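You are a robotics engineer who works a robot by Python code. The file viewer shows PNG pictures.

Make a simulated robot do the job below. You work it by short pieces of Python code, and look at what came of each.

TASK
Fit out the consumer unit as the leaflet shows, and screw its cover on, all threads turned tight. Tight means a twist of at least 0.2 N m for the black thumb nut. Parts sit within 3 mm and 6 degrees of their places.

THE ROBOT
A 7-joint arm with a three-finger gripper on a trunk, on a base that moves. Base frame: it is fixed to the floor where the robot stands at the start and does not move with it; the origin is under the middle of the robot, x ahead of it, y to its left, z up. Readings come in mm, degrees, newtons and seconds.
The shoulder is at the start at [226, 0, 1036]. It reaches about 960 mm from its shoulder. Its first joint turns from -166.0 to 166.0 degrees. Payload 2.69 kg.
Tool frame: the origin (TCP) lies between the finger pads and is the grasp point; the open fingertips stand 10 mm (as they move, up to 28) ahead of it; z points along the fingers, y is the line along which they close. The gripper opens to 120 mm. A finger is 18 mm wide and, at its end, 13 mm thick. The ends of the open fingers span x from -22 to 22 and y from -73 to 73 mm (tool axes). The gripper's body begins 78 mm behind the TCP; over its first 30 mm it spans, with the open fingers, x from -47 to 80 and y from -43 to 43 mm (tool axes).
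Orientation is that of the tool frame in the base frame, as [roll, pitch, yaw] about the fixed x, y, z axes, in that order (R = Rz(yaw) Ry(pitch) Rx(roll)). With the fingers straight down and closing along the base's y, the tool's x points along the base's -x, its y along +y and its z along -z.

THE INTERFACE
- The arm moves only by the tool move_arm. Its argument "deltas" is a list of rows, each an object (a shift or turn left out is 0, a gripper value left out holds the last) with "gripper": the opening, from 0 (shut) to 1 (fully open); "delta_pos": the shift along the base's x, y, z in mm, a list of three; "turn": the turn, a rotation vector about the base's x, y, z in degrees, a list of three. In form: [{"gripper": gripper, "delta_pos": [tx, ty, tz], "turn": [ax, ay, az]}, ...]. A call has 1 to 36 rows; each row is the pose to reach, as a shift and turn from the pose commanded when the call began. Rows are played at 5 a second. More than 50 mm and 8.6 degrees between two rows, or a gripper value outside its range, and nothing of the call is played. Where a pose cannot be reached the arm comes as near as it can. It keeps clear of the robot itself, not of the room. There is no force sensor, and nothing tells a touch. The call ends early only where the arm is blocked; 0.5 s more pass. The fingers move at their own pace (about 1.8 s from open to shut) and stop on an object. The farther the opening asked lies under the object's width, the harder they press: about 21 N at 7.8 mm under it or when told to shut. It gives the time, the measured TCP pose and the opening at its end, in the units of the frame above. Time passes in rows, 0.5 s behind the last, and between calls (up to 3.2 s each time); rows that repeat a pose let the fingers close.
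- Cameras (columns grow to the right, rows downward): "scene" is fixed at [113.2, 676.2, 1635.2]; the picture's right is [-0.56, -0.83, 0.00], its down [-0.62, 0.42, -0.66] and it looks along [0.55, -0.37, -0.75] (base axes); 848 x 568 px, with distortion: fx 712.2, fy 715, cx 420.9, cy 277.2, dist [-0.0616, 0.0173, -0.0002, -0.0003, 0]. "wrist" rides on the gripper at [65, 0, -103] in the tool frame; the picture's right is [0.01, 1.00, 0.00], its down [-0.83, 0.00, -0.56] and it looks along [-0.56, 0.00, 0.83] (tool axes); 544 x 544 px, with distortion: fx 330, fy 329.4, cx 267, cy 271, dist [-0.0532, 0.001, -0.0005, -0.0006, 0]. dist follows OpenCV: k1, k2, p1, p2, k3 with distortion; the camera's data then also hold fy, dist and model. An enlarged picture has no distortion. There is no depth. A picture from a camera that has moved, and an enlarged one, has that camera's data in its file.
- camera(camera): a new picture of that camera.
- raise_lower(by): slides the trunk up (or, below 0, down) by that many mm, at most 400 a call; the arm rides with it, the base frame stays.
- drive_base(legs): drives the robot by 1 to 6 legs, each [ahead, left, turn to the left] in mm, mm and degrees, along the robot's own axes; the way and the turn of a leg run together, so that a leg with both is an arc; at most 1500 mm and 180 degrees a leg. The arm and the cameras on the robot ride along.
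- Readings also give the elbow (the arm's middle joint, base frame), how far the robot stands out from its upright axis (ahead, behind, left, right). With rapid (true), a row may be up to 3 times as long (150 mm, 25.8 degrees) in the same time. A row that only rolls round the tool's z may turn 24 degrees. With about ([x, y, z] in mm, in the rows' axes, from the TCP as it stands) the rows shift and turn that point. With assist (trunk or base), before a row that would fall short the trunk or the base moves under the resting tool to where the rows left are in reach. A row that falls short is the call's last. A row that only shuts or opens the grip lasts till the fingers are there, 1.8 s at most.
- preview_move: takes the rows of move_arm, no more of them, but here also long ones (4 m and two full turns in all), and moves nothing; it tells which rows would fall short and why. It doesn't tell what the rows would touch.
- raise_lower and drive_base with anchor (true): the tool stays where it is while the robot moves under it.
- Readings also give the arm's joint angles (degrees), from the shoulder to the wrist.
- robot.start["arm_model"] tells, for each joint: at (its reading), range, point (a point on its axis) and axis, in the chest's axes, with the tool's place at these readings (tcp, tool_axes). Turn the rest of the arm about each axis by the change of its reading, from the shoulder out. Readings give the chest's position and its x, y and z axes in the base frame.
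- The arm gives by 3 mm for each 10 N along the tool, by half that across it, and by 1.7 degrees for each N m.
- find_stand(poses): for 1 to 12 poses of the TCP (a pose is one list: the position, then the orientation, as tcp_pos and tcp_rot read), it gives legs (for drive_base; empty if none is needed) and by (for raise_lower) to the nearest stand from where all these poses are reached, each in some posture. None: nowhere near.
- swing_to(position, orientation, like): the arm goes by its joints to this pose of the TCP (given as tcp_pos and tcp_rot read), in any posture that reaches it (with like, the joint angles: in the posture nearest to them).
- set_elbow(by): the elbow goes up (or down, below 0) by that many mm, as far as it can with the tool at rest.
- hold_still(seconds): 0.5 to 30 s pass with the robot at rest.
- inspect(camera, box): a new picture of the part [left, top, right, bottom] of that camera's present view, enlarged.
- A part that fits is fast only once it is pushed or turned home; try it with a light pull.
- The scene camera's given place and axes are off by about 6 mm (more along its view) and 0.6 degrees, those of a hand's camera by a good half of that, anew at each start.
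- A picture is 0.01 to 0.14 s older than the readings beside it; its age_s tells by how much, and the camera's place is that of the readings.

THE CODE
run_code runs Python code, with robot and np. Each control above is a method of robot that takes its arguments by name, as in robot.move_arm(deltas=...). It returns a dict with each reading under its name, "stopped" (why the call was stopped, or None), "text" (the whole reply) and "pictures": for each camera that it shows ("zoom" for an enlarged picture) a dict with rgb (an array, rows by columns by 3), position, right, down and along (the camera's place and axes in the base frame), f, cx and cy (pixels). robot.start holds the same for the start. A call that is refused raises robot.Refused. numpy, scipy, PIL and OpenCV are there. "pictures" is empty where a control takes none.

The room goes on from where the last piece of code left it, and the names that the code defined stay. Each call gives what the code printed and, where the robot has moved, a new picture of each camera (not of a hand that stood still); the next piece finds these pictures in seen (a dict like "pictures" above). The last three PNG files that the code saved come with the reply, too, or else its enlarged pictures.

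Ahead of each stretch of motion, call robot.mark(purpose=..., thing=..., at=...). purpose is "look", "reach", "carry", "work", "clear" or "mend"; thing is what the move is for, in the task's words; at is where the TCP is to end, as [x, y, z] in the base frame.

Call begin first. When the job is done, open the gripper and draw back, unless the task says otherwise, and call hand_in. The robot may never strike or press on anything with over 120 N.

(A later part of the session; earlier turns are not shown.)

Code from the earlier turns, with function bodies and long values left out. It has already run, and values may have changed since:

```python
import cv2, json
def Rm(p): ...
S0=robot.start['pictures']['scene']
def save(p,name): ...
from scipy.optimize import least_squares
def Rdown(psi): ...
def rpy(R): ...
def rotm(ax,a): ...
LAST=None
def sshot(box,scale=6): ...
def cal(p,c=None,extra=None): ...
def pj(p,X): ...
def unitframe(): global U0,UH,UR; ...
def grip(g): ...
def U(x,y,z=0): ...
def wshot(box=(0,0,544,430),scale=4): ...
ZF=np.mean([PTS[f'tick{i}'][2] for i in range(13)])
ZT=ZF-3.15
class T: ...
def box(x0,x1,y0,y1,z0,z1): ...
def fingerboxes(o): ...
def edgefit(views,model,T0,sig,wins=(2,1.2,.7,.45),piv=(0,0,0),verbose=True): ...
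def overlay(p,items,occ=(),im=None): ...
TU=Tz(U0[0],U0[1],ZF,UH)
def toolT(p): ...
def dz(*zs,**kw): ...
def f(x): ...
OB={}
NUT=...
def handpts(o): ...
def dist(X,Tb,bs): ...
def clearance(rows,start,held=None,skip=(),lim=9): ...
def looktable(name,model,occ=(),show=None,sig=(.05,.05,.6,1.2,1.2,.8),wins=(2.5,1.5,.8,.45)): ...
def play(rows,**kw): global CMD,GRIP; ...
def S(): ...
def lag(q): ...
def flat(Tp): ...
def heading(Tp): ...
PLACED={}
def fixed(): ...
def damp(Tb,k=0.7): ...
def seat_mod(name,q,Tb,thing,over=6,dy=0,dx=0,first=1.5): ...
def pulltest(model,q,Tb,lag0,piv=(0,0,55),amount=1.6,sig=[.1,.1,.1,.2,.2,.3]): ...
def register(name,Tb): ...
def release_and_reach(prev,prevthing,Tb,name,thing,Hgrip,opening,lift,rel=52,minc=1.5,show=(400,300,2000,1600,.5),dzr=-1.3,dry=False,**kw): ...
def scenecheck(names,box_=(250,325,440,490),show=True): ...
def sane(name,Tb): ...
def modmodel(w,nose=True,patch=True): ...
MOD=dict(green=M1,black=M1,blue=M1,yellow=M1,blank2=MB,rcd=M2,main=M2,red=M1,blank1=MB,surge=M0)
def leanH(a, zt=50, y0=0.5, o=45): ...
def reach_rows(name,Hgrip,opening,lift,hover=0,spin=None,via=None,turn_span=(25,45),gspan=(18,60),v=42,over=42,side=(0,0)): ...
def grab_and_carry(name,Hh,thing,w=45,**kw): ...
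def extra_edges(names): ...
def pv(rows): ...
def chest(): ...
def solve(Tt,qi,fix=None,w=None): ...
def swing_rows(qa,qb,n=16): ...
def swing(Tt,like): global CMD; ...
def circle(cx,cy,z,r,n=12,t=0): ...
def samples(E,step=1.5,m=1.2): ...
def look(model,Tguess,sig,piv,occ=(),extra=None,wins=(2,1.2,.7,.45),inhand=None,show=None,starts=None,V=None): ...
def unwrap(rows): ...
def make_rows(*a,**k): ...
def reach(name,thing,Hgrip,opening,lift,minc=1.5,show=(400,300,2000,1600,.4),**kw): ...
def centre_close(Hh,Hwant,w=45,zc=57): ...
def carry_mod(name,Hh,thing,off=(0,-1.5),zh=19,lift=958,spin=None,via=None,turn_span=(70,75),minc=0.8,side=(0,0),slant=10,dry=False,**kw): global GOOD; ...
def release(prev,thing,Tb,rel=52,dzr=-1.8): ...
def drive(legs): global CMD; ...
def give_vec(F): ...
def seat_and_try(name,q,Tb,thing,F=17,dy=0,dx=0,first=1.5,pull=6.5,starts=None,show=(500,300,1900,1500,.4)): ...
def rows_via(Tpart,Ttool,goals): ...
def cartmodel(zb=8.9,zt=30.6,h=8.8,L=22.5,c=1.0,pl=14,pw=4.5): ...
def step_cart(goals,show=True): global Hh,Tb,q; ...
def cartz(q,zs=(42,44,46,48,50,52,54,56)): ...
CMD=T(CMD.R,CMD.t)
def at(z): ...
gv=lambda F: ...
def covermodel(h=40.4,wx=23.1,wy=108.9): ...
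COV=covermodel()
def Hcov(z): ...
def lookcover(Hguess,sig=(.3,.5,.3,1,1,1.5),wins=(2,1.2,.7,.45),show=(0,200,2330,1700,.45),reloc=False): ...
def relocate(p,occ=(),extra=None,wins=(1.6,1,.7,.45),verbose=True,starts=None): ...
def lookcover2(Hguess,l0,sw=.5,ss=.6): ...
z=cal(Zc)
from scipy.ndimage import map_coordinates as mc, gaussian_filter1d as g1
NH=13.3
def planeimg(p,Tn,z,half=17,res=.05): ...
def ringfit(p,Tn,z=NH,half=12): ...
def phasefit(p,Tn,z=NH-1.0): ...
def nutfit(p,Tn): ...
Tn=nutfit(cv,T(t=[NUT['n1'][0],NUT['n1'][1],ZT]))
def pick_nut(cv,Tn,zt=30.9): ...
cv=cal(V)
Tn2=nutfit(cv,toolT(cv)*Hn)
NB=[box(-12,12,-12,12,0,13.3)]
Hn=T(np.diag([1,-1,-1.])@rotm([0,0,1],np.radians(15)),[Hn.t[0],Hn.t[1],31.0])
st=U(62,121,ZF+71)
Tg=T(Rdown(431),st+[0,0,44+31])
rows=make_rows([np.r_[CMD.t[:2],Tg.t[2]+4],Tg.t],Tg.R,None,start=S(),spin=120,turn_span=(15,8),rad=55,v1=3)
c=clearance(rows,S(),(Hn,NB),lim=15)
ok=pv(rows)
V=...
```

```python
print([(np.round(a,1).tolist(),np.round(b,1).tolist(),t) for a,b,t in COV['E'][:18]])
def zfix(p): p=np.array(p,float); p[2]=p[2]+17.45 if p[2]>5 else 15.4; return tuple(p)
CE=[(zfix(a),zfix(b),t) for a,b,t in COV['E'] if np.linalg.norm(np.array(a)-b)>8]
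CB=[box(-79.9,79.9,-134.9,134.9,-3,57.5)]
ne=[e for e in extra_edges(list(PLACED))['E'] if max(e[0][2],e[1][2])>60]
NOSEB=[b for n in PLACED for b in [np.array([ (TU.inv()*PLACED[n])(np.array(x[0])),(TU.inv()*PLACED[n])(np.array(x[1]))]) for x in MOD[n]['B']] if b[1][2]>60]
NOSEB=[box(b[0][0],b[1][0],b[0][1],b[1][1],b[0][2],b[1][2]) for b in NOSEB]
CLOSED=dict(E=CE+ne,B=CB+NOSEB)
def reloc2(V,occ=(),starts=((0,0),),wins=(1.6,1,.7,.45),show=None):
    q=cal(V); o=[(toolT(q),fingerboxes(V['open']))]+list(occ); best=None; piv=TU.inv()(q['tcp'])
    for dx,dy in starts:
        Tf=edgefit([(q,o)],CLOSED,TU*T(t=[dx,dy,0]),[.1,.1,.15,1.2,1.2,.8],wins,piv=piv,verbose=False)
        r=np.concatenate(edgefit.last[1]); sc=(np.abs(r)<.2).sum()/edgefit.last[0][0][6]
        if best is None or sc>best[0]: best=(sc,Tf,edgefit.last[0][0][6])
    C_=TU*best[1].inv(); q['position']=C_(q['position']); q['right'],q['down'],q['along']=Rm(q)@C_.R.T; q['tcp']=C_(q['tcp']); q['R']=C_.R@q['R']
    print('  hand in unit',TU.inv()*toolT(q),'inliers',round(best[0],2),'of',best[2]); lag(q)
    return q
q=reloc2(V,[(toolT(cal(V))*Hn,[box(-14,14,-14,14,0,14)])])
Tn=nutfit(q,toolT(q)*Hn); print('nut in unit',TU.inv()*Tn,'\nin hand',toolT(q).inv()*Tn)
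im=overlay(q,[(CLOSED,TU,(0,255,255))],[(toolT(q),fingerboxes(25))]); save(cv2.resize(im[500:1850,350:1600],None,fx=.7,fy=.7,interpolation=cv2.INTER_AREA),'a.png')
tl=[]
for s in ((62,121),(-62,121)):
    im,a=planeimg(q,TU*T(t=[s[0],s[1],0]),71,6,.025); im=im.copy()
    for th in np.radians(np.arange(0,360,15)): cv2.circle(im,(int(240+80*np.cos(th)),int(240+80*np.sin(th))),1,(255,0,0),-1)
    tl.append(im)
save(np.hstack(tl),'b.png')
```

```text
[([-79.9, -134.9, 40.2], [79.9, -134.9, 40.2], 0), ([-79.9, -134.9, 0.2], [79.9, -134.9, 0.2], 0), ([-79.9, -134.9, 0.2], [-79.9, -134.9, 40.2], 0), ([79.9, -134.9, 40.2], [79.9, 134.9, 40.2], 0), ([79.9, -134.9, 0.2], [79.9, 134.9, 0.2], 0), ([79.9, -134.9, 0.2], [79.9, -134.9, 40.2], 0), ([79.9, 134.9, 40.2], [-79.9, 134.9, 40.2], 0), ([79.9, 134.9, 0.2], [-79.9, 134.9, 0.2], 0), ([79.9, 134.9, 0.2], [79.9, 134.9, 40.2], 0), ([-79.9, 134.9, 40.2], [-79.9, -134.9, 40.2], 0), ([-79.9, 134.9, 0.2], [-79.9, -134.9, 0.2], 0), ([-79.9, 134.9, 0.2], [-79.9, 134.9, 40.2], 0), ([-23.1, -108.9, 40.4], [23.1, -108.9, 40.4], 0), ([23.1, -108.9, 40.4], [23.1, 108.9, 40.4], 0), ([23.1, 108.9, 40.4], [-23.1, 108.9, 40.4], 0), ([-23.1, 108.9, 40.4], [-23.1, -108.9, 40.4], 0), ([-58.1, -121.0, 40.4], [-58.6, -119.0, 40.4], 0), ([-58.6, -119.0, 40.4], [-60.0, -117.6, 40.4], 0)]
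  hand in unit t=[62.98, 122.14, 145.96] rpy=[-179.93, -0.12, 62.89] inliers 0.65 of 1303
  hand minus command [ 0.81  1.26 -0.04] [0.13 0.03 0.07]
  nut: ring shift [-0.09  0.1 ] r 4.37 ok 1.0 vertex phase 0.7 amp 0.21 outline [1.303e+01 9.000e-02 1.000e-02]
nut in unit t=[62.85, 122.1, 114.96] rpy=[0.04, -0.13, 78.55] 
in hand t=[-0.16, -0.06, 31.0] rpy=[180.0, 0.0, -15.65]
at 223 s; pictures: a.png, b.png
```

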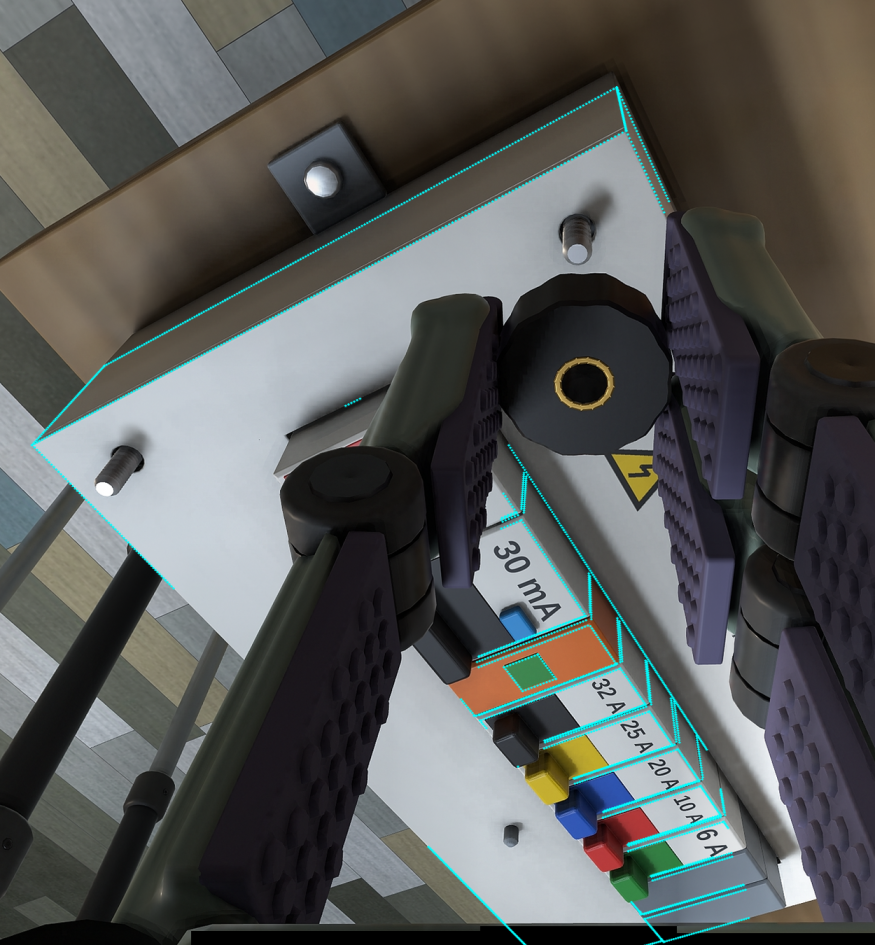

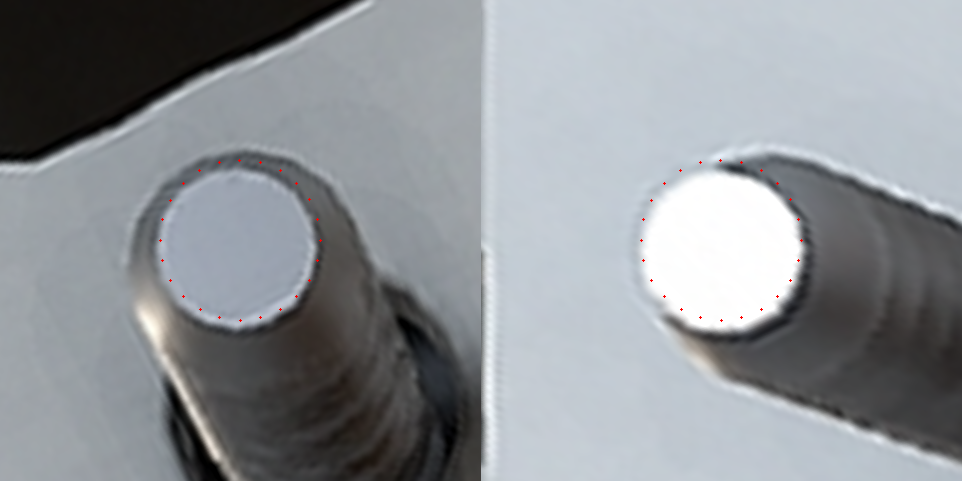

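```python
def looknut(s,show=True,starts=((0,0),)):
    global Hn
    V=wshot((0,0,544,430),4)
    d=(V['tcp']-CMD.t-LG)@UR
    q=reloc2(V,[(toolT(cal(V))*Hn,[box(-14,14,-14,14,0,14)])],starts=((0,0),(d[0],d[1])))
    Tn=nutfit(q,toolT(q)*Hn); Tu=TU.inv()*Tn; print('nut: off stud',(Tu.t[:2]-s).round(2),'bottom z',Tu.t[2].round(2),'rpy',rpy(Tu.R).round(2),' in hand',toolT(q).inv()*Tn)
    if show:
        im=overlay(q,[(CLOSED,TU,(0,255,255))],[(toolT(q),fingerboxes(V['open'])),(Tn,[box(-13,13,-13,13,3,13)])]); save(cv2.resize(im[500:1600,600:1800],None,fx=.5,fy=.5,interpolation=cv2.INTER_AREA),'a.png')
        u=pj(cal(dict(S0,cam='scene')),U(s[0],s[1],ZF+68))[0]; Z=sshot([int(u[0]-40),int(u[1]-45),int(u[0]+40),int(u[1]+30)],6); save(cv2.resize(Z['rgb'],None,fx=1.3,fy=1.3,interpolation=cv2.INTER_CUBIC),'b.png')
    return q,Tu
LG=np.array([.8,1.2,0])
sB=np.array([61.92,121.2])
d=UR@np.array([-.93,-.9,-42.0])
rows=make_rows([CMD.t+[d[0],d[1],-20],CMD.t+d],None,None,start=S(),v=14,v0=4,v1=2,rad=8)
r=play(rows); q,Tu=looknut(sB)
```

```text
t 223.8 tcp [636.5, 591.9, 906.5] [-179.9, -0.1, 71.0] open 24.6 q [0, 97, -79, 86, 97, -101, -157] 
  hand in unit t=[61.87, 121.68, 104.89] rpy=[-179.89, -0.14, 62.83] inliers 0.68 of 987
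  hand minus command [0.56 1.67 0.89] [0.16 0.06 0.01]
  nut: ring shift [-0.09  0.1 ] r 4.37 ok 1.0 vertex phase 0.6 amp 0.21 outline [13.02  0.09  0.03]
nut: off stud [-0.19  0.46] bottom z 73.89 rpy [ 7.000e-02 -1.600e-01  7.847e+01]  in hand t=[-0.15, -0.06, 31.0] rpy=[180.0, 0.0, -15.64]
at 224 s; pictures: scene, wrist, a.png, b.png
```

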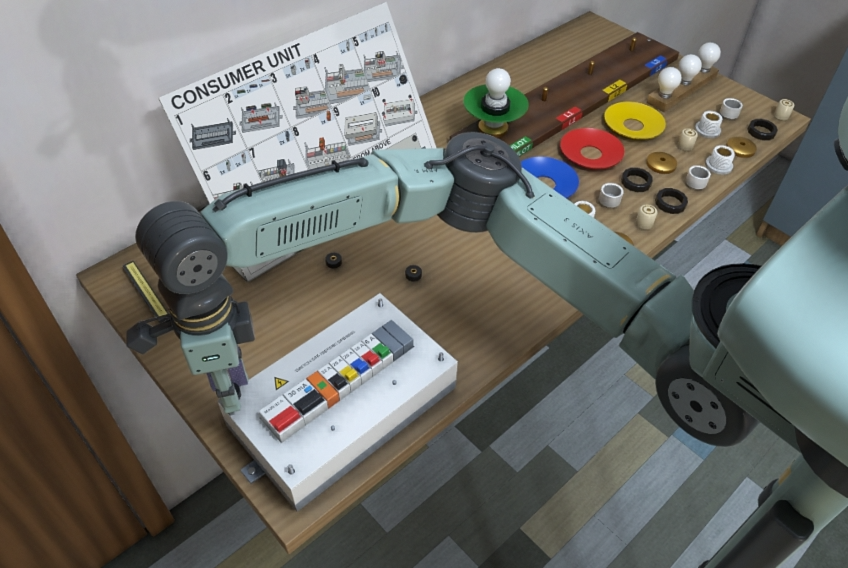

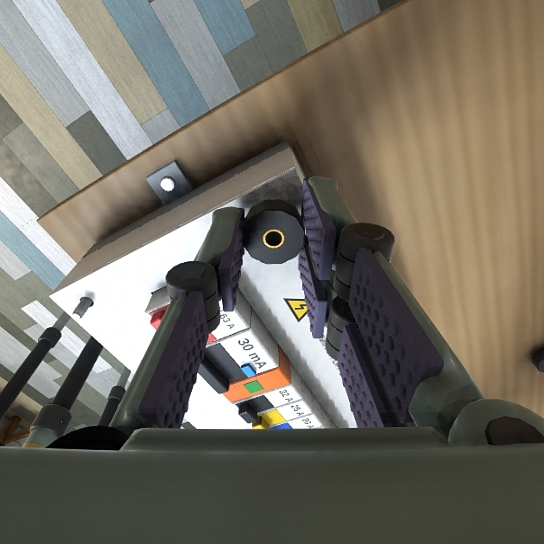

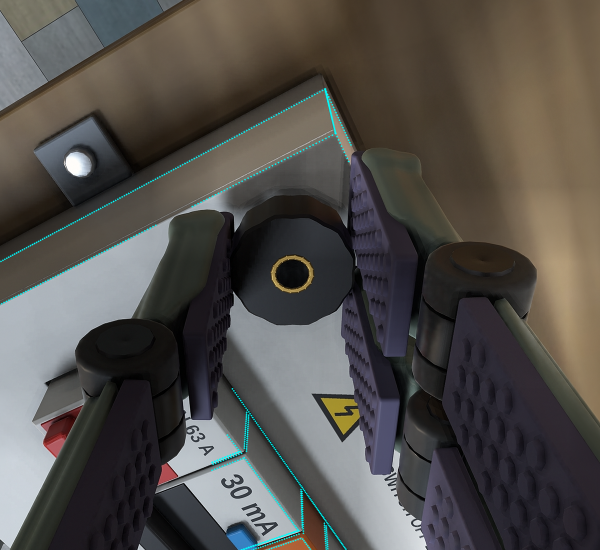

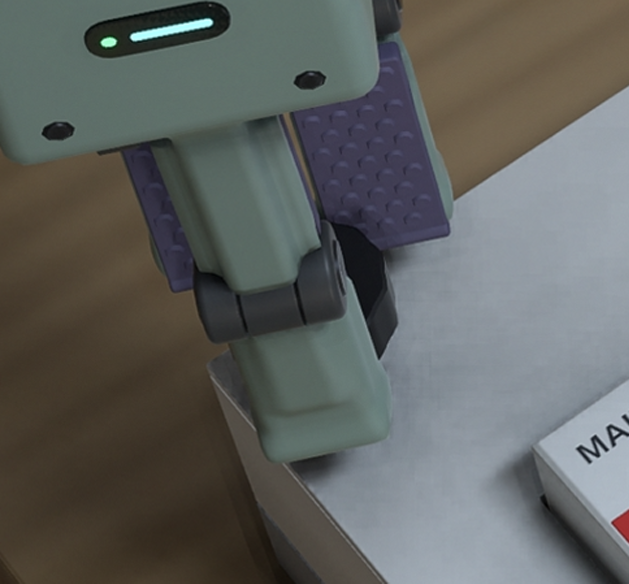

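```python
d=UR@np.array([.1,-.35,0])
r=play([dict(delta_pos=[d[0],d[1],z]) for z in (-1.5,-3.5,-5.8)]); q,Tu=looknut(sB)
```

```text
t 224.7 tcp [635.2, 593.2, 900.9] [-179.8, -0.1, 71.0] open 24.6 q [0, 97, -79, 86, 96, -101, -157] 
  hand in unit t=[61.98, 121.47, 99.11] rpy=[-179.87, -0.11, 62.81] inliers 0.65 of 911
  hand minus command [0.56 1.81 0.91] [ 0.15  0.09 -0.02]
  nut: ring shift [-0.11  0.1 ] r 4.38 ok 1.0 vertex phase 0.7 amp 0.21 outline [13.01  0.13  0.03]
nut: off stud [-0.09  0.23] bottom z 68.11 rpy [ 0.1  -0.14 78.47]  in hand t=[-0.17, -0.05, 31.0] rpy=[180.0, 0.0, -15.67]
at 225 s; pictures: scene, wrist, a.png, b.png
```

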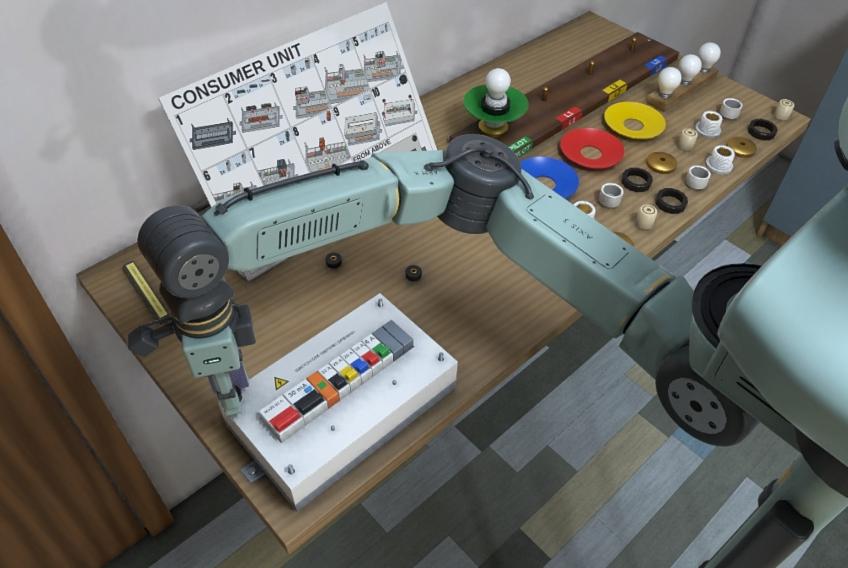

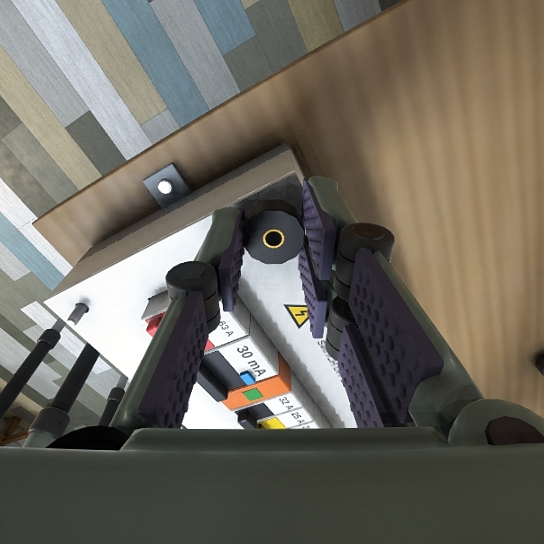

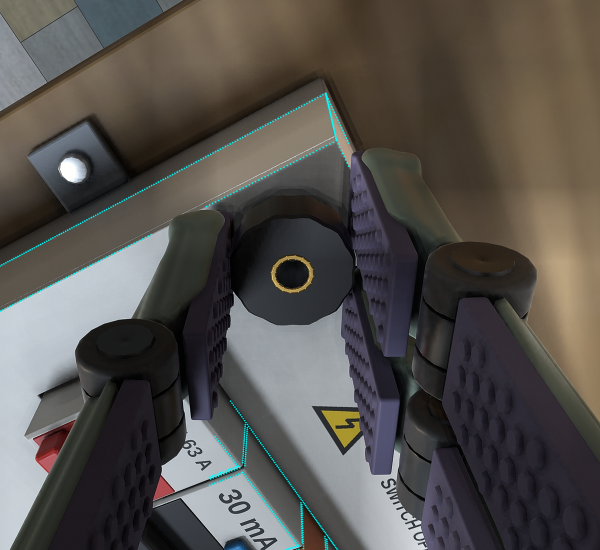

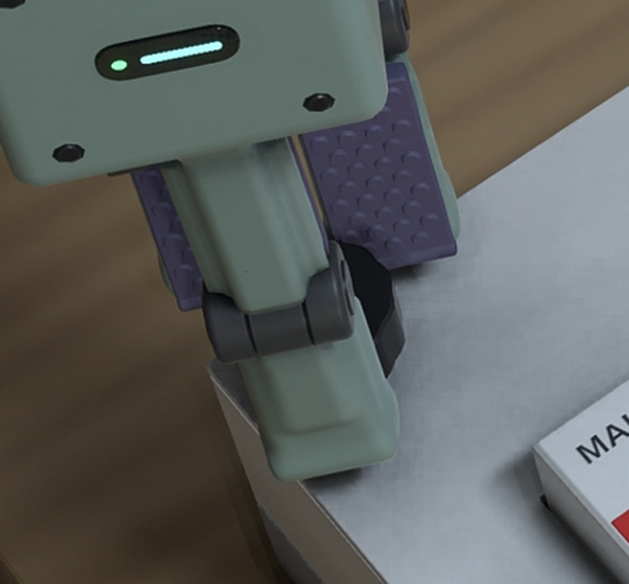

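```python
r=dz(-2.2,-4.5); q,Tu=looknut(sB)
```

```text
t 225.4 tcp [634.5, 592.1, 897.5] [-179.9, 0.0, 70.9] open 24.6 q [0, 96, -80, 86, 96, -101, -157] 
  hand in unit t=[62.0, 121.45, 95.21] rpy=[-179.91, -0.13, 62.81] inliers 0.63 of 870
  hand minus command [0.57 1.8  1.51] [ 0.15  0.04 -0.01]
  nut: ring shift [-0.12  0.1 ] r 4.37 ok 1.0 vertex phase 0.7 amp 0.21 outline [13.02  0.12  0.03]
nut: off stud [-0.06  0.2 ] bottom z 64.21 rpy [ 5.000e-02 -1.500e-01  7.846e+01]  in hand t=[-0.18, -0.05, 31.0] rpy=[180.0, 0.0, -15.66]
at 225 s; pictures: scene, wrist, a.png, b.png
```

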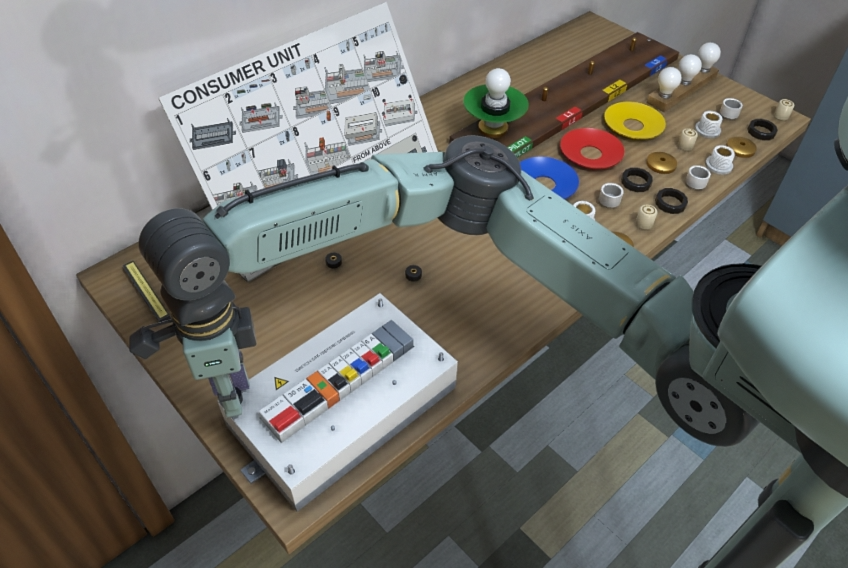

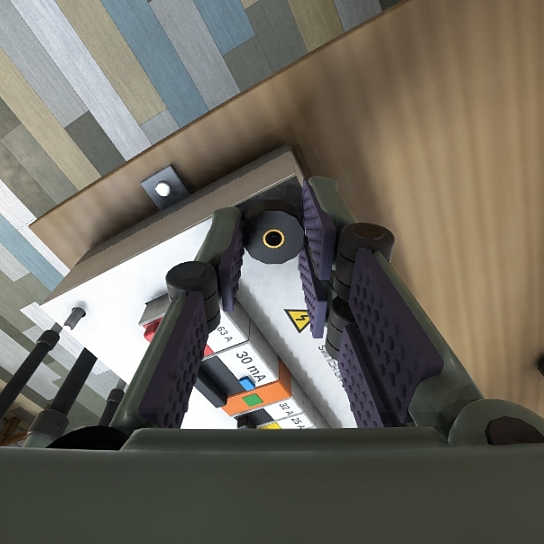

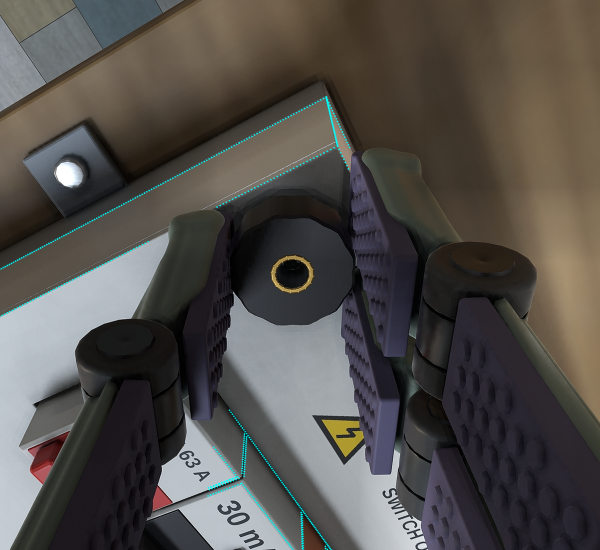

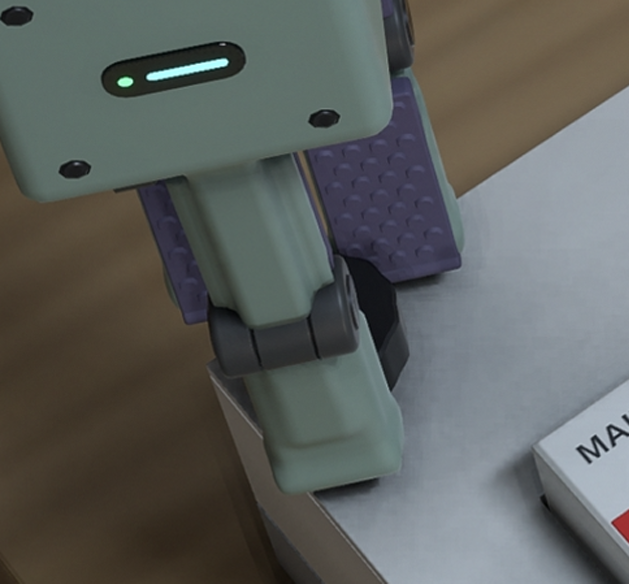

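```python
robot.mark(purpose='work',thing='black thumb nut',at=U(62,121,ZF+89).tolist())
r=dz(-2.0); q,Tu=looknut(sB)
```

```text
t 225.7 tcp [634.5, 592.1, 897.5] [-179.9, -0.1, 70.9] open 24.6 q [0, 96, -80, 86, 96, -101, -157] 
  hand in unit t=[61.89, 121.16, 94.36] rpy=[179.99, -0.12, 62.8] inliers 0.62 of 864
  hand minus command [0.51 1.49 2.67] [ 0.11 -0.05 -0.02]
  nut: ring shift [-0.05  0.12] r 4.37 ok 1.0 vertex phase 0.6 amp 0.21 outline [13.    0.18  0.05]
nut: off stud [-0.13 -0.05] bottom z 63.36 rpy [-4.000e-02 -1.100e-01  7.842e+01]  in hand t=[-0.12, -0.09, 31.0] rpy=[180.0, 0.0, -15.62]
at 226 s; pictures: scene, wrist, a.png, b.png
```

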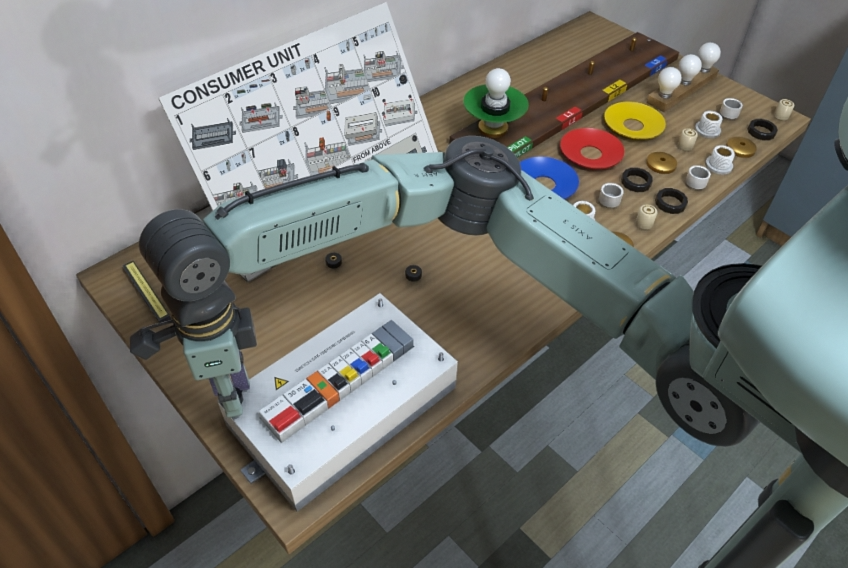

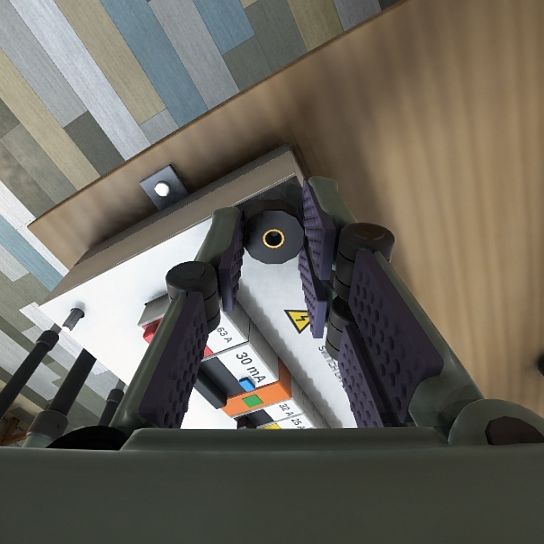

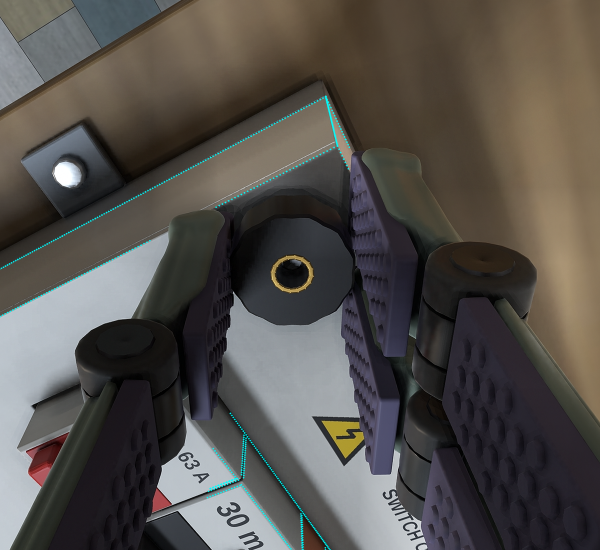

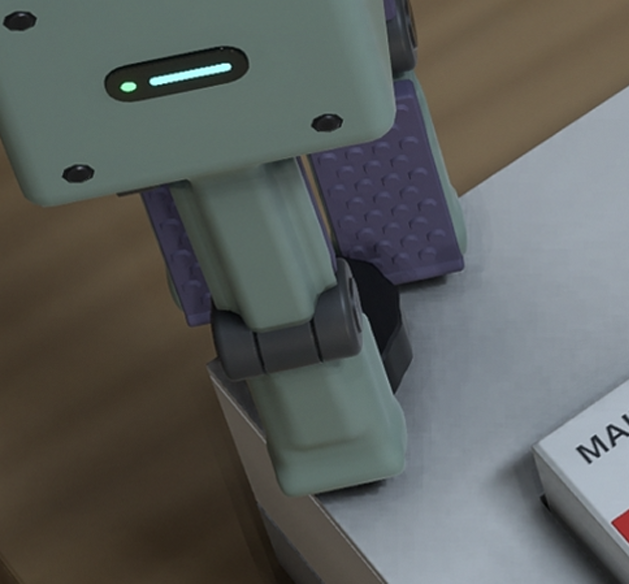

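```python
def roll_rows(ang,dzt=0,top=23.5,g=None,first=12,last=10,dxy=(0,0)):
    A=abs(ang); steps=[first]
    n=max(0,int(np.ceil((A-first-last)/top)))
    steps=[first]+[(A-first-last)/n]*n+[last] if n>0 and A>first+last else [A/2,A/2]
    cs=np.cumsum(steps); rows=[]
    for c in cs:
        row=dict(delta_pos=[round(dxy[0]*c/A,2),round(dxy[1]*c/A,2),round(dzt*c/A,2)],turn=(-CMD.R[:,2]*np.sign(ang)*c).round(3).tolist())
        if g is not None: row['gripper']=g/120
        rows.append(row)
    return rows
rows=roll_rows(-315,-1.0); clearance(rows,S(),(Hn,NB),skip=('unit','cover'),lim=12)
if pv(rows):
    r=play(rows); LG=np.array([0,0,0.]); q,Tu=looknut(sB)
```

```text
15 rows, near: {'main': (7.3, 8)}
15 every row is in reach
t 229.1 tcp [635.0, 593.3, 895.5] [179.8, 0.2, 115.8] open 24.6 q [1, 111, -95, 86, 111, -87, 155] 
  hand in unit t=[62.05, 121.16, 92.92] rpy=[179.9, 0.17, 108.27] inliers 0.74 of 616
  hand minus command [0.67 1.51 2.22] [-0.11 -0.17  0.45]
  nut: ring shift [-0.22  0.07] r 4.47 ok 1.0 vertex phase 0.4 amp 0.21 outline [ 1.306e+01  7.000e-02 -1.000e-02]
nut: off stud [ 0.31 -0.36] bottom z 61.92 rpy [-5.0000e-02  2.0000e-01  1.2372e+02]  in hand t=[-0.27, 0.01, 31.0] rpy=[180.0, 0.0, -15.45]
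at 229 s; pictures: scene, wrist, a.png, b.png
```

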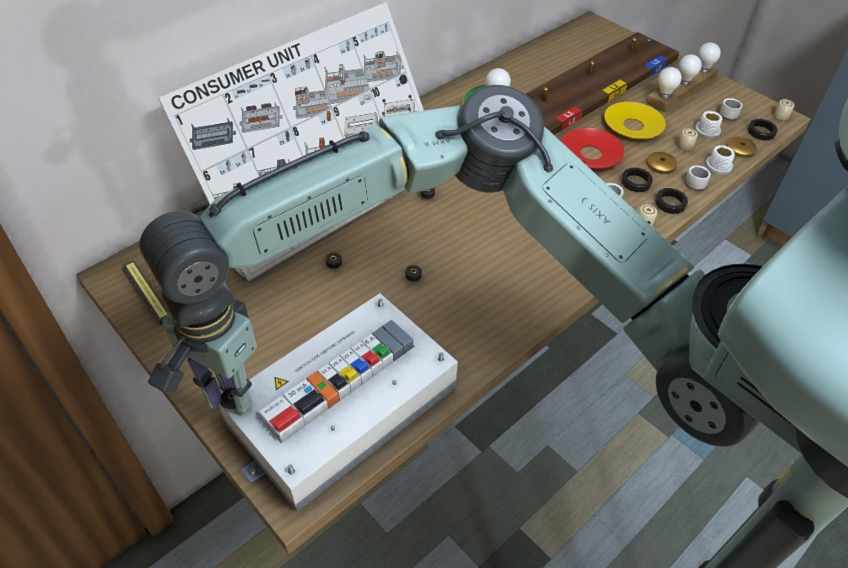

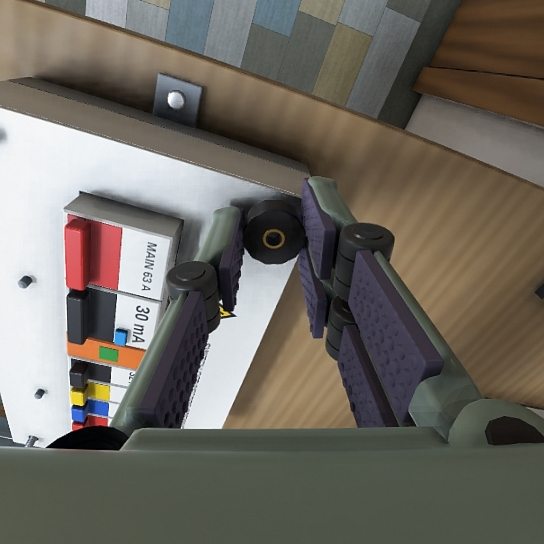

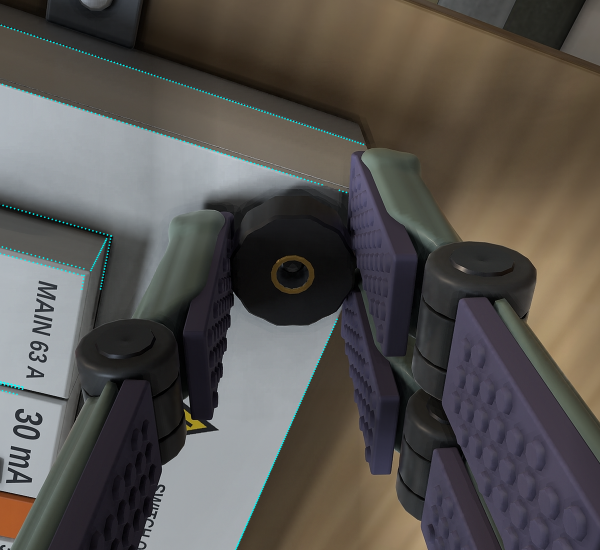

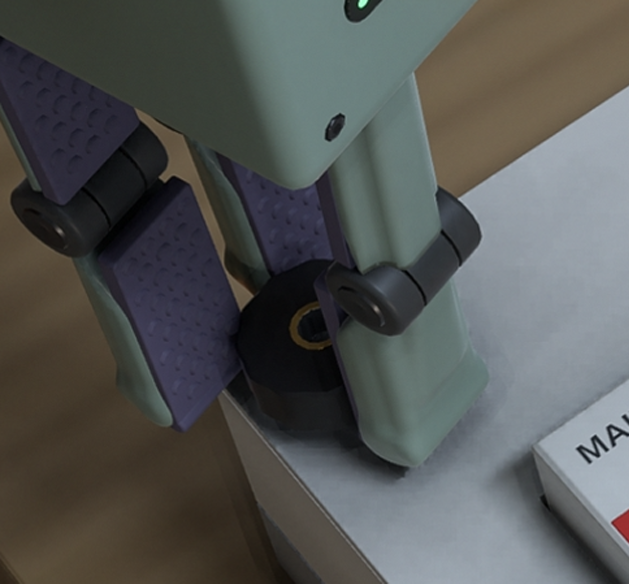

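```python
def stroke(back=300,fwd=300,dz0=0,dz1=-1.4,op=32):
    rows=[dict(gripper=op/120)]
    rb=roll_rows(back,dz0,g=op,first=14,last=8); rows+=rb
    rows.append(dict(rb[-1],gripper=0))
    ax=-CMD.R[:,2]
    for r_ in roll_rows(-fwd,dz1,g=0):
        a=np.dot(r_['turn'],ax)+back
        rows.append(dict(delta_pos=[0,0,round(dz0+r_['delta_pos'][2],2)],turn=(ax*a).round(3).tolist(),gripper=0))
    return rows
rows=stroke(); clearance(rows,S(),None,skip=('unit','cover'),lim=12)
if pv(rows):
    r=play(rows); Hn=T(Hn.R,[-.15,-.05,29.7]); q,Tu=looknut(sB)
```

```text
30 rows, near: {'main': (4.5, 10)}
30 every row is in reach
t 236.6 tcp [635.6, 592.7, 891.8] [179.9, 0.2, 115.7] open 24.6 q [1, 110, -95, 87, 110, -87, 155] 
  hand in unit t=[62.18, 120.98, 89.64] rpy=[179.94, 0.12, 108.34] inliers 0.73 of 584
  hand minus command [0.82 1.35 0.34] [-0.08 -0.11  0.52]
  nut: ring shift [-0.55  0.1 ] r 4.51 ok 1.0 vertex phase 0.3 amp 0.22 outline [13.23 -0.    0.  ]
nut: off stud [ 0.53 -0.94] bottom z 59.94 rpy [-3.0000e-02  1.3000e-01  1.2364e+02]  in hand t=[-0.7, -0.01, 29.7] rpy=[180.0, 0.0, -15.31]
at 237 s; pictures: scene, wrist, a.png, b.png
```

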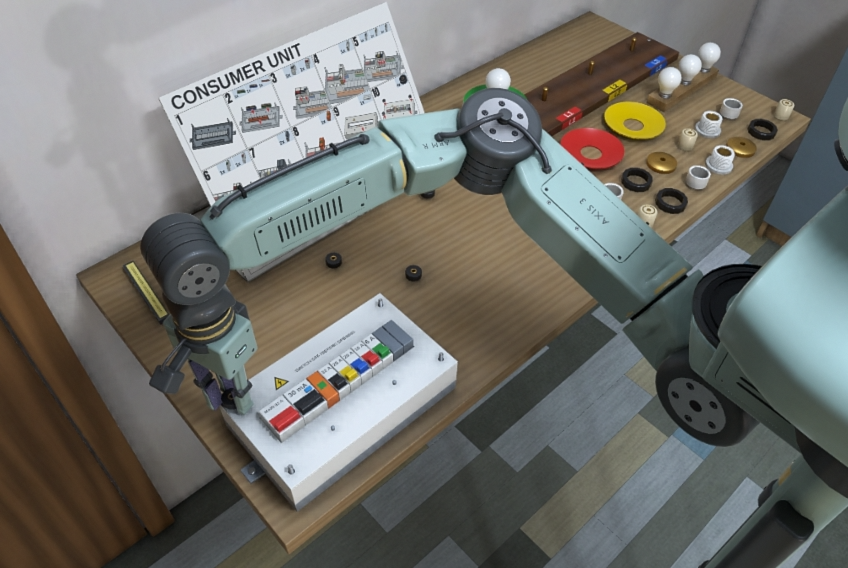

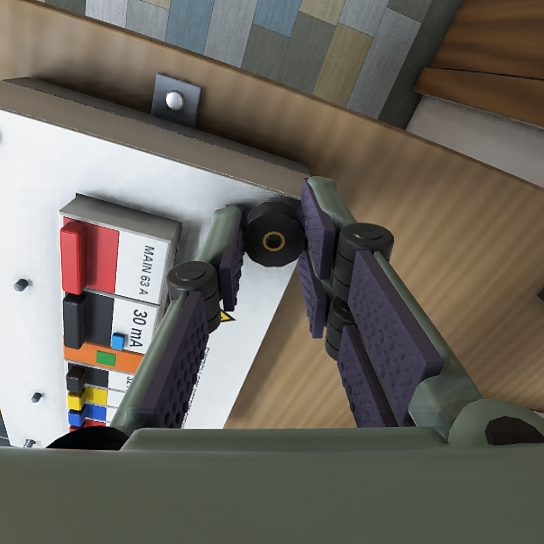

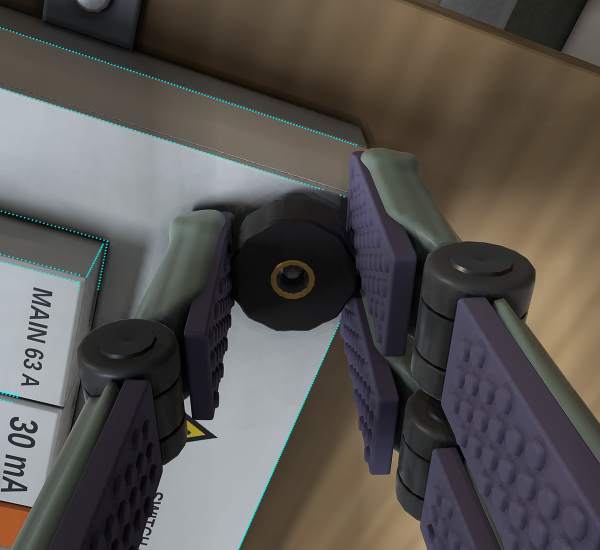

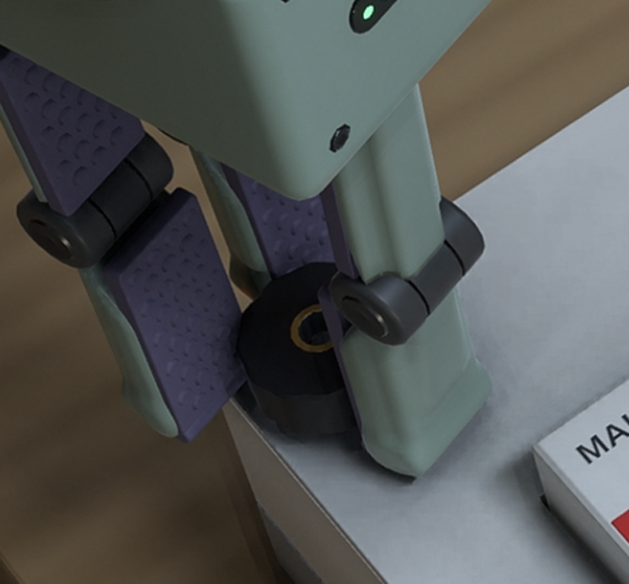

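```python
def nutz(p,s,z0=60):
    for it in range(2):
        Tn=TU*T(t=[s[0],s[1],z0]); c,r,ok=ringfit(p,Tn); v=Tn.inv()(np.array(p['position']))-[0,0,NH]
        h=v[:2]/v[2]; dzv=-(c@h)/(h@h); z0+=dzv
    return round(z0,2),(c+h*dzv).round(2),round(r,2),ok
def scene_cal():
    Z=sshot([200,270,470,520],5); z=cal(Z); arm=[(T(CMD.R,CMD.t),fingerboxes(max(26,LAST['opening']))+[box(-70,95,-50,50,-300,-78)])]
    return z
print('wrist',nutz(q,sB))
u=pj(cal(dict(S0,cam='scene')),U(62,121,ZF+68))[0]; Z=cal(sshot([int(u[0]-40),int(u[1]-45),int(u[0]+40),int(u[1]+30)],6))
print('scene',nutz(Z,sB))
save(cv2.resize(planeimg(q,TU*T(t=[sB[0],sB[1],0]),71,8,.025)[0],None,fx=1,fy=1),'a.png')
```

```text
wrist (np.float64(61.83), array([0.14, 0.05]), np.float64(4.44), np.float64(1.0))
scene (np.float64(62.83), array([-0.  , -0.01]), np.float64(4.5), np.float64(0.5888888888888889))
at 237 s; pictures: a.png
```

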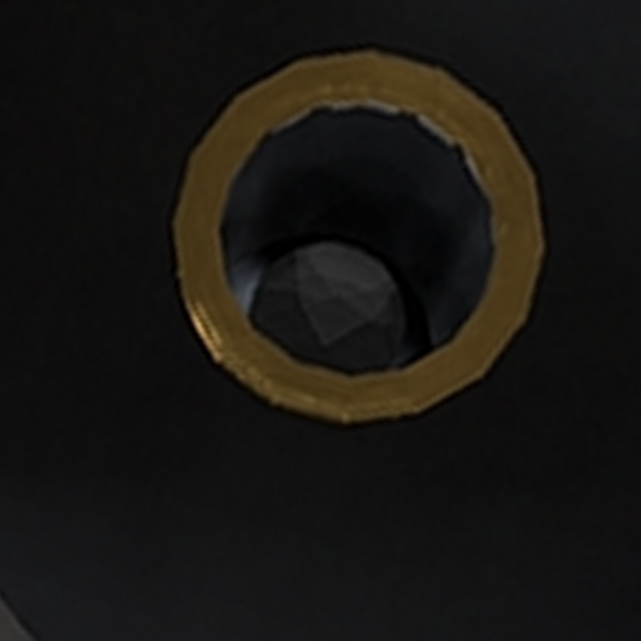

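```python
def look_thread(s,z0=60,pic=None):
    global Hn
    V=wshot((0,0,544,430),4); d=(V['tcp']-CMD.t-np.array([.7,1.4,.4]))@UR
    q=reloc2(V,[(TU*T(t=[s[0],s[1],57.85]),[box(-14,14,-14,14,0,19)])],starts=((0,0),(d[0],d[1])))
    zb,side,r,ok=nutz(q,s,z0); Tn=TU*T(t=[s[0]+side[0],s[1]+side[1],zb]); ph,amp,x=phasefit(q,Tn)
    psi=np.degrees(np.arctan2(*(UR.T@q['R'])[[1,0],0])); rel=((ph+15+90-psi+15)%30)-15
    print('  nut bottom z',zb,'side',side,'ring',r,ok,'| vertex phase in unit',round(ph,1),'amp',round(amp,2),'| flats vs fingers',round(rel,1),'open',LAST['opening'],LAST["joints allow a turn about the tool's z of"])
    TILES.append(planeimg(q,TU*T(t=[s[0],s[1],0]),71,20,.1)[0]); save(np.hstack(TILES[-3:]),'a.png')
    return q,zb,ph,rel
TILES=[]
for b,f in ((300,310),(330,330)):
    rows=stroke(b,f,.7,-1.0)
    if not pv(rows): break
    r=play(rows); q,zb,ph,rel=look_thread(sB)
    if r['stopped']: break
```

```text
31 every row is in reach
t 244.2 tcp [635.4, 593.1, 891.4] [-179.7, 0.2, 105.8] open 24.6 q [1, 110, -95, 86, 111, -87, 165] 
  hand in unit t=[62.3, 121.24, 89.07] rpy=[-179.7, 0.09, 99.26] inliers 0.82 of 501
  hand minus command [0.9  1.63 0.08] [-0.17  0.26  1.43]
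  nut bottom z 61.03 side [0.32 0.06] ring 4.43 1.0 | vertex phase in unit -5.6 amp 0.21 | flats vs fingers 0.1 open 24.6 [10.0, -340.0]
34 every row is in reach
t 252.5 tcp [635.1, 592.8, 891.3] [-180.0, 0.1, 105.9] open 24.6 q [1, 110, -95, 87, 111, -87, 165] 
  hand in unit t=[62.16, 120.93, 88.49] rpy=[-179.97, 0.08, 97.96] inliers 0.84 of 493
  hand minus command [ 0.8   1.31 -0.21] [-0.09  0.    0.14]
  nut bottom z 59.95 side [0.16 0.03] ring 4.43 1.0 | vertex phase in unit -6.9 amp 0.21 | flats vs fingers 0.1 open 24.6 [10.0, -340.0]
at 252 s; pictures: scene, wrist, a.png
```

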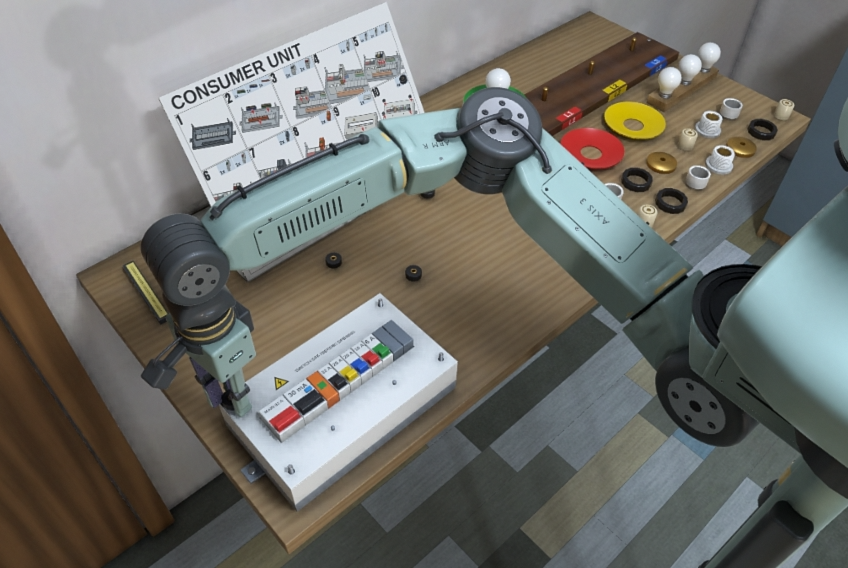

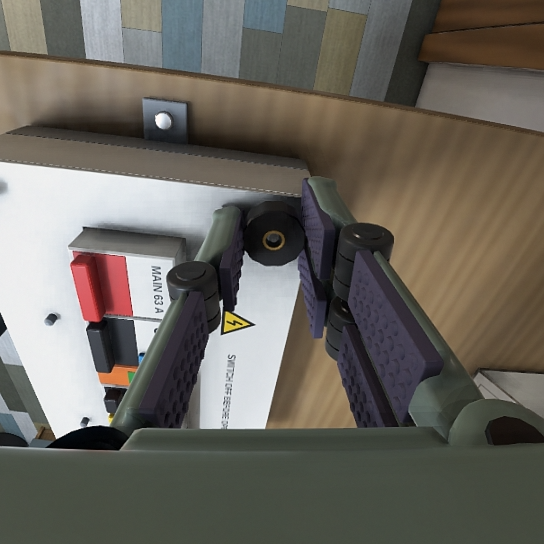

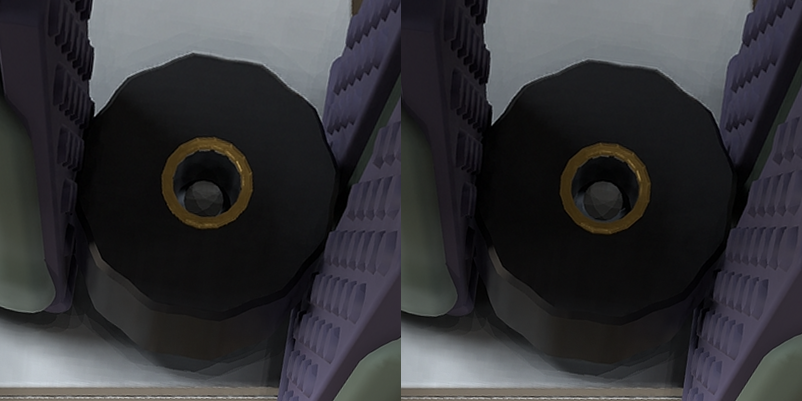

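```python
rows=stroke(330,330,1.1,-0.9)
if pv(rows):
    r=play(rows); q,zb,ph,rel=look_thread(sB,59)
u=pj(cal(dict(S0,cam='scene')),U(62,121,ZF+68))[0]; Z=cal(sshot([int(u[0]-30),int(u[1]-30),int(u[0]+30),int(u[1]+25)],6)); save(cv2.resize(Z['rgb'],None,fx=2,fy=2,interpolation=cv2.INTER_CUBIC),'b.png')
```

```text
34 every row is in reach
t 260.7 tcp [633.3, 596.6, 889.9] [179.9, -0.8, 106.3] open 25.1 q [1, 109, -94, 87, 110, -87, 165] 
  hand in unit t=[59.88, 125.05, 86.89] rpy=[179.98, -0.77, 98.56] inliers 0.68 of 449
  hand minus command [-2.04  5.06 -2.01] [0.75 0.2  0.74]
  nut bottom z 58.63 side [-1.69 -0.36] ring 4.42 1.0 | vertex phase in unit -5.8 amp 0.22 | flats vs fingers 0.6 open 25.1 [10.0, -340.0]
at 261 s; pictures: scene, wrist, a.png, b.png
```

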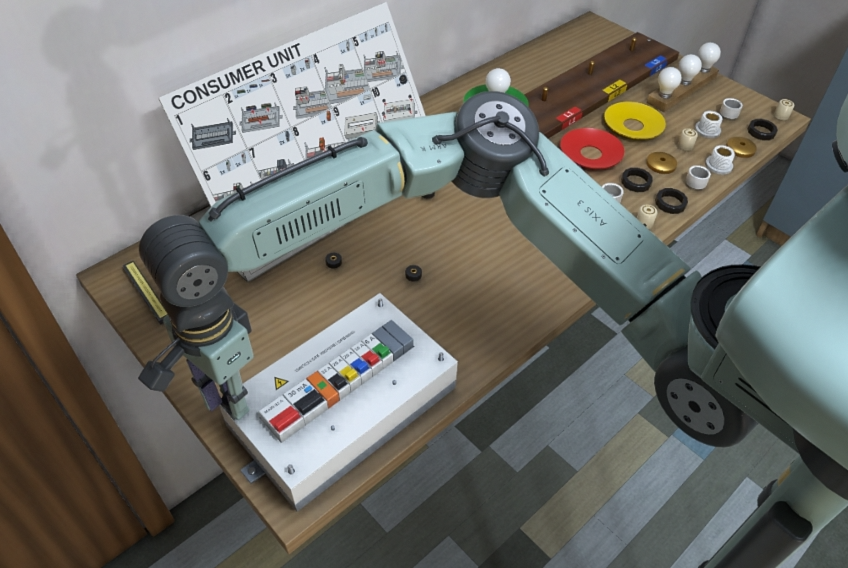

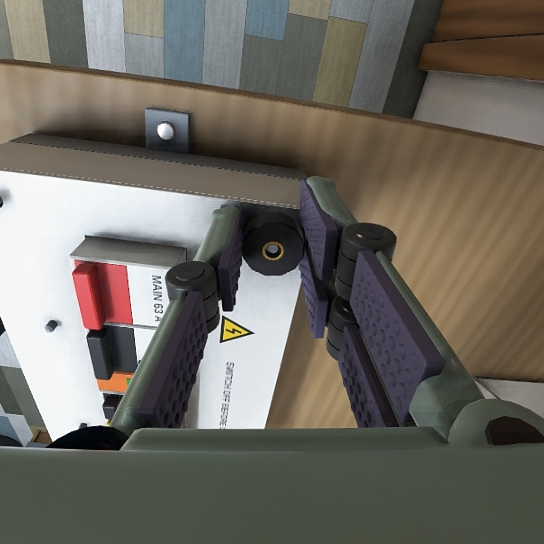

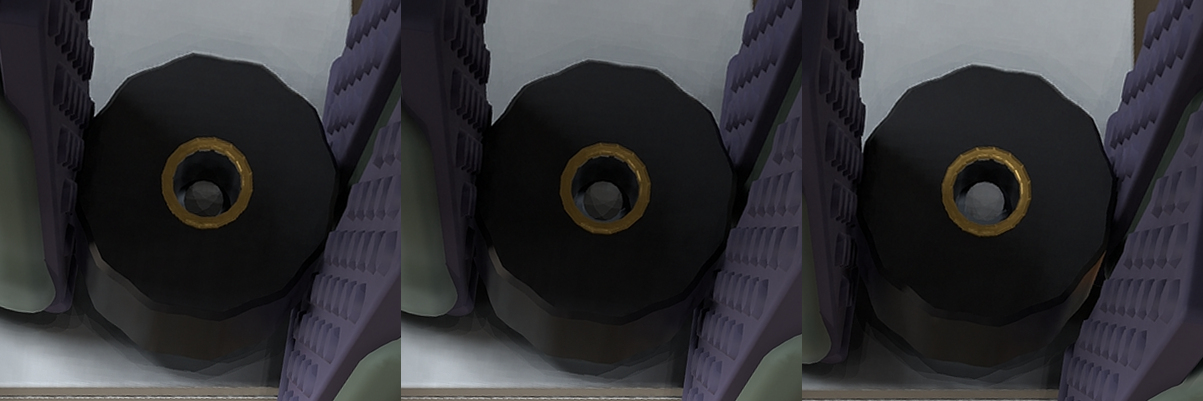

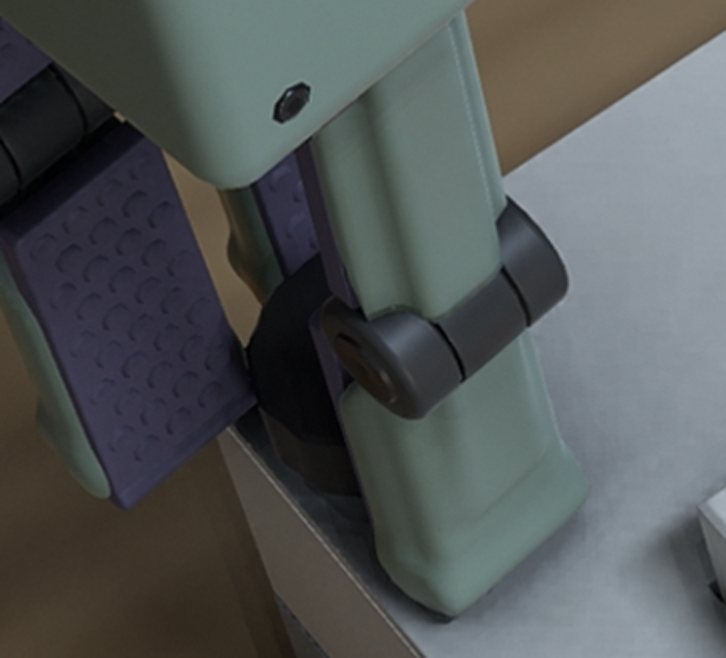

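```python
print(CMD.t.round(2),rpy(CMD.R).round(2))
V=wshot((0,0,544,430),4); print(V['tcp'].round(2),rpy(V['R']).round(2))
q=reloc2(V,[(TU*T(t=[sB[0],sB[1],57.85]),[box(-14,14,-14,14,0,19)])],starts=((0,0),(1.5,0),(-1.5,0),(1.5,-1.5),(0,-1.5),(3,0)))
print(nutz(q,sB,59)); 
im=overlay(q,[(CLOSED,TU,(0,255,255))],[(toolT(q),fingerboxes(25))]); save(cv2.resize(im[400:1850,0:1600],None,fx=.7,fy=.7,interpolation=cv2.INTER_AREA),'a.png')
W=cal(wshot((225,200,320,295),6)); save(cv2.resize(W['rgb'],None,fx=1.5,fy=1.5,interpolation=cv2.INTER_CUBIC),'b.png')
```

```text
[635.38 592.17 890.73] [180.  -0. 106.]
[633.23 596.69 889.84] [179.94  -0.72 106.28]
  hand in unit t=[61.5, 125.66, 88.17] rpy=[-179.94, -0.66, 98.59] inliers 0.83 of 466
  hand minus command [-0.52  5.89 -0.73] [0.61 0.24 0.77]
(np.float64(59.52), array([-0.04, -0.01]), np.float64(4.43), np.float64(1.0))
at 261 s; pictures: a.png, b.png
```

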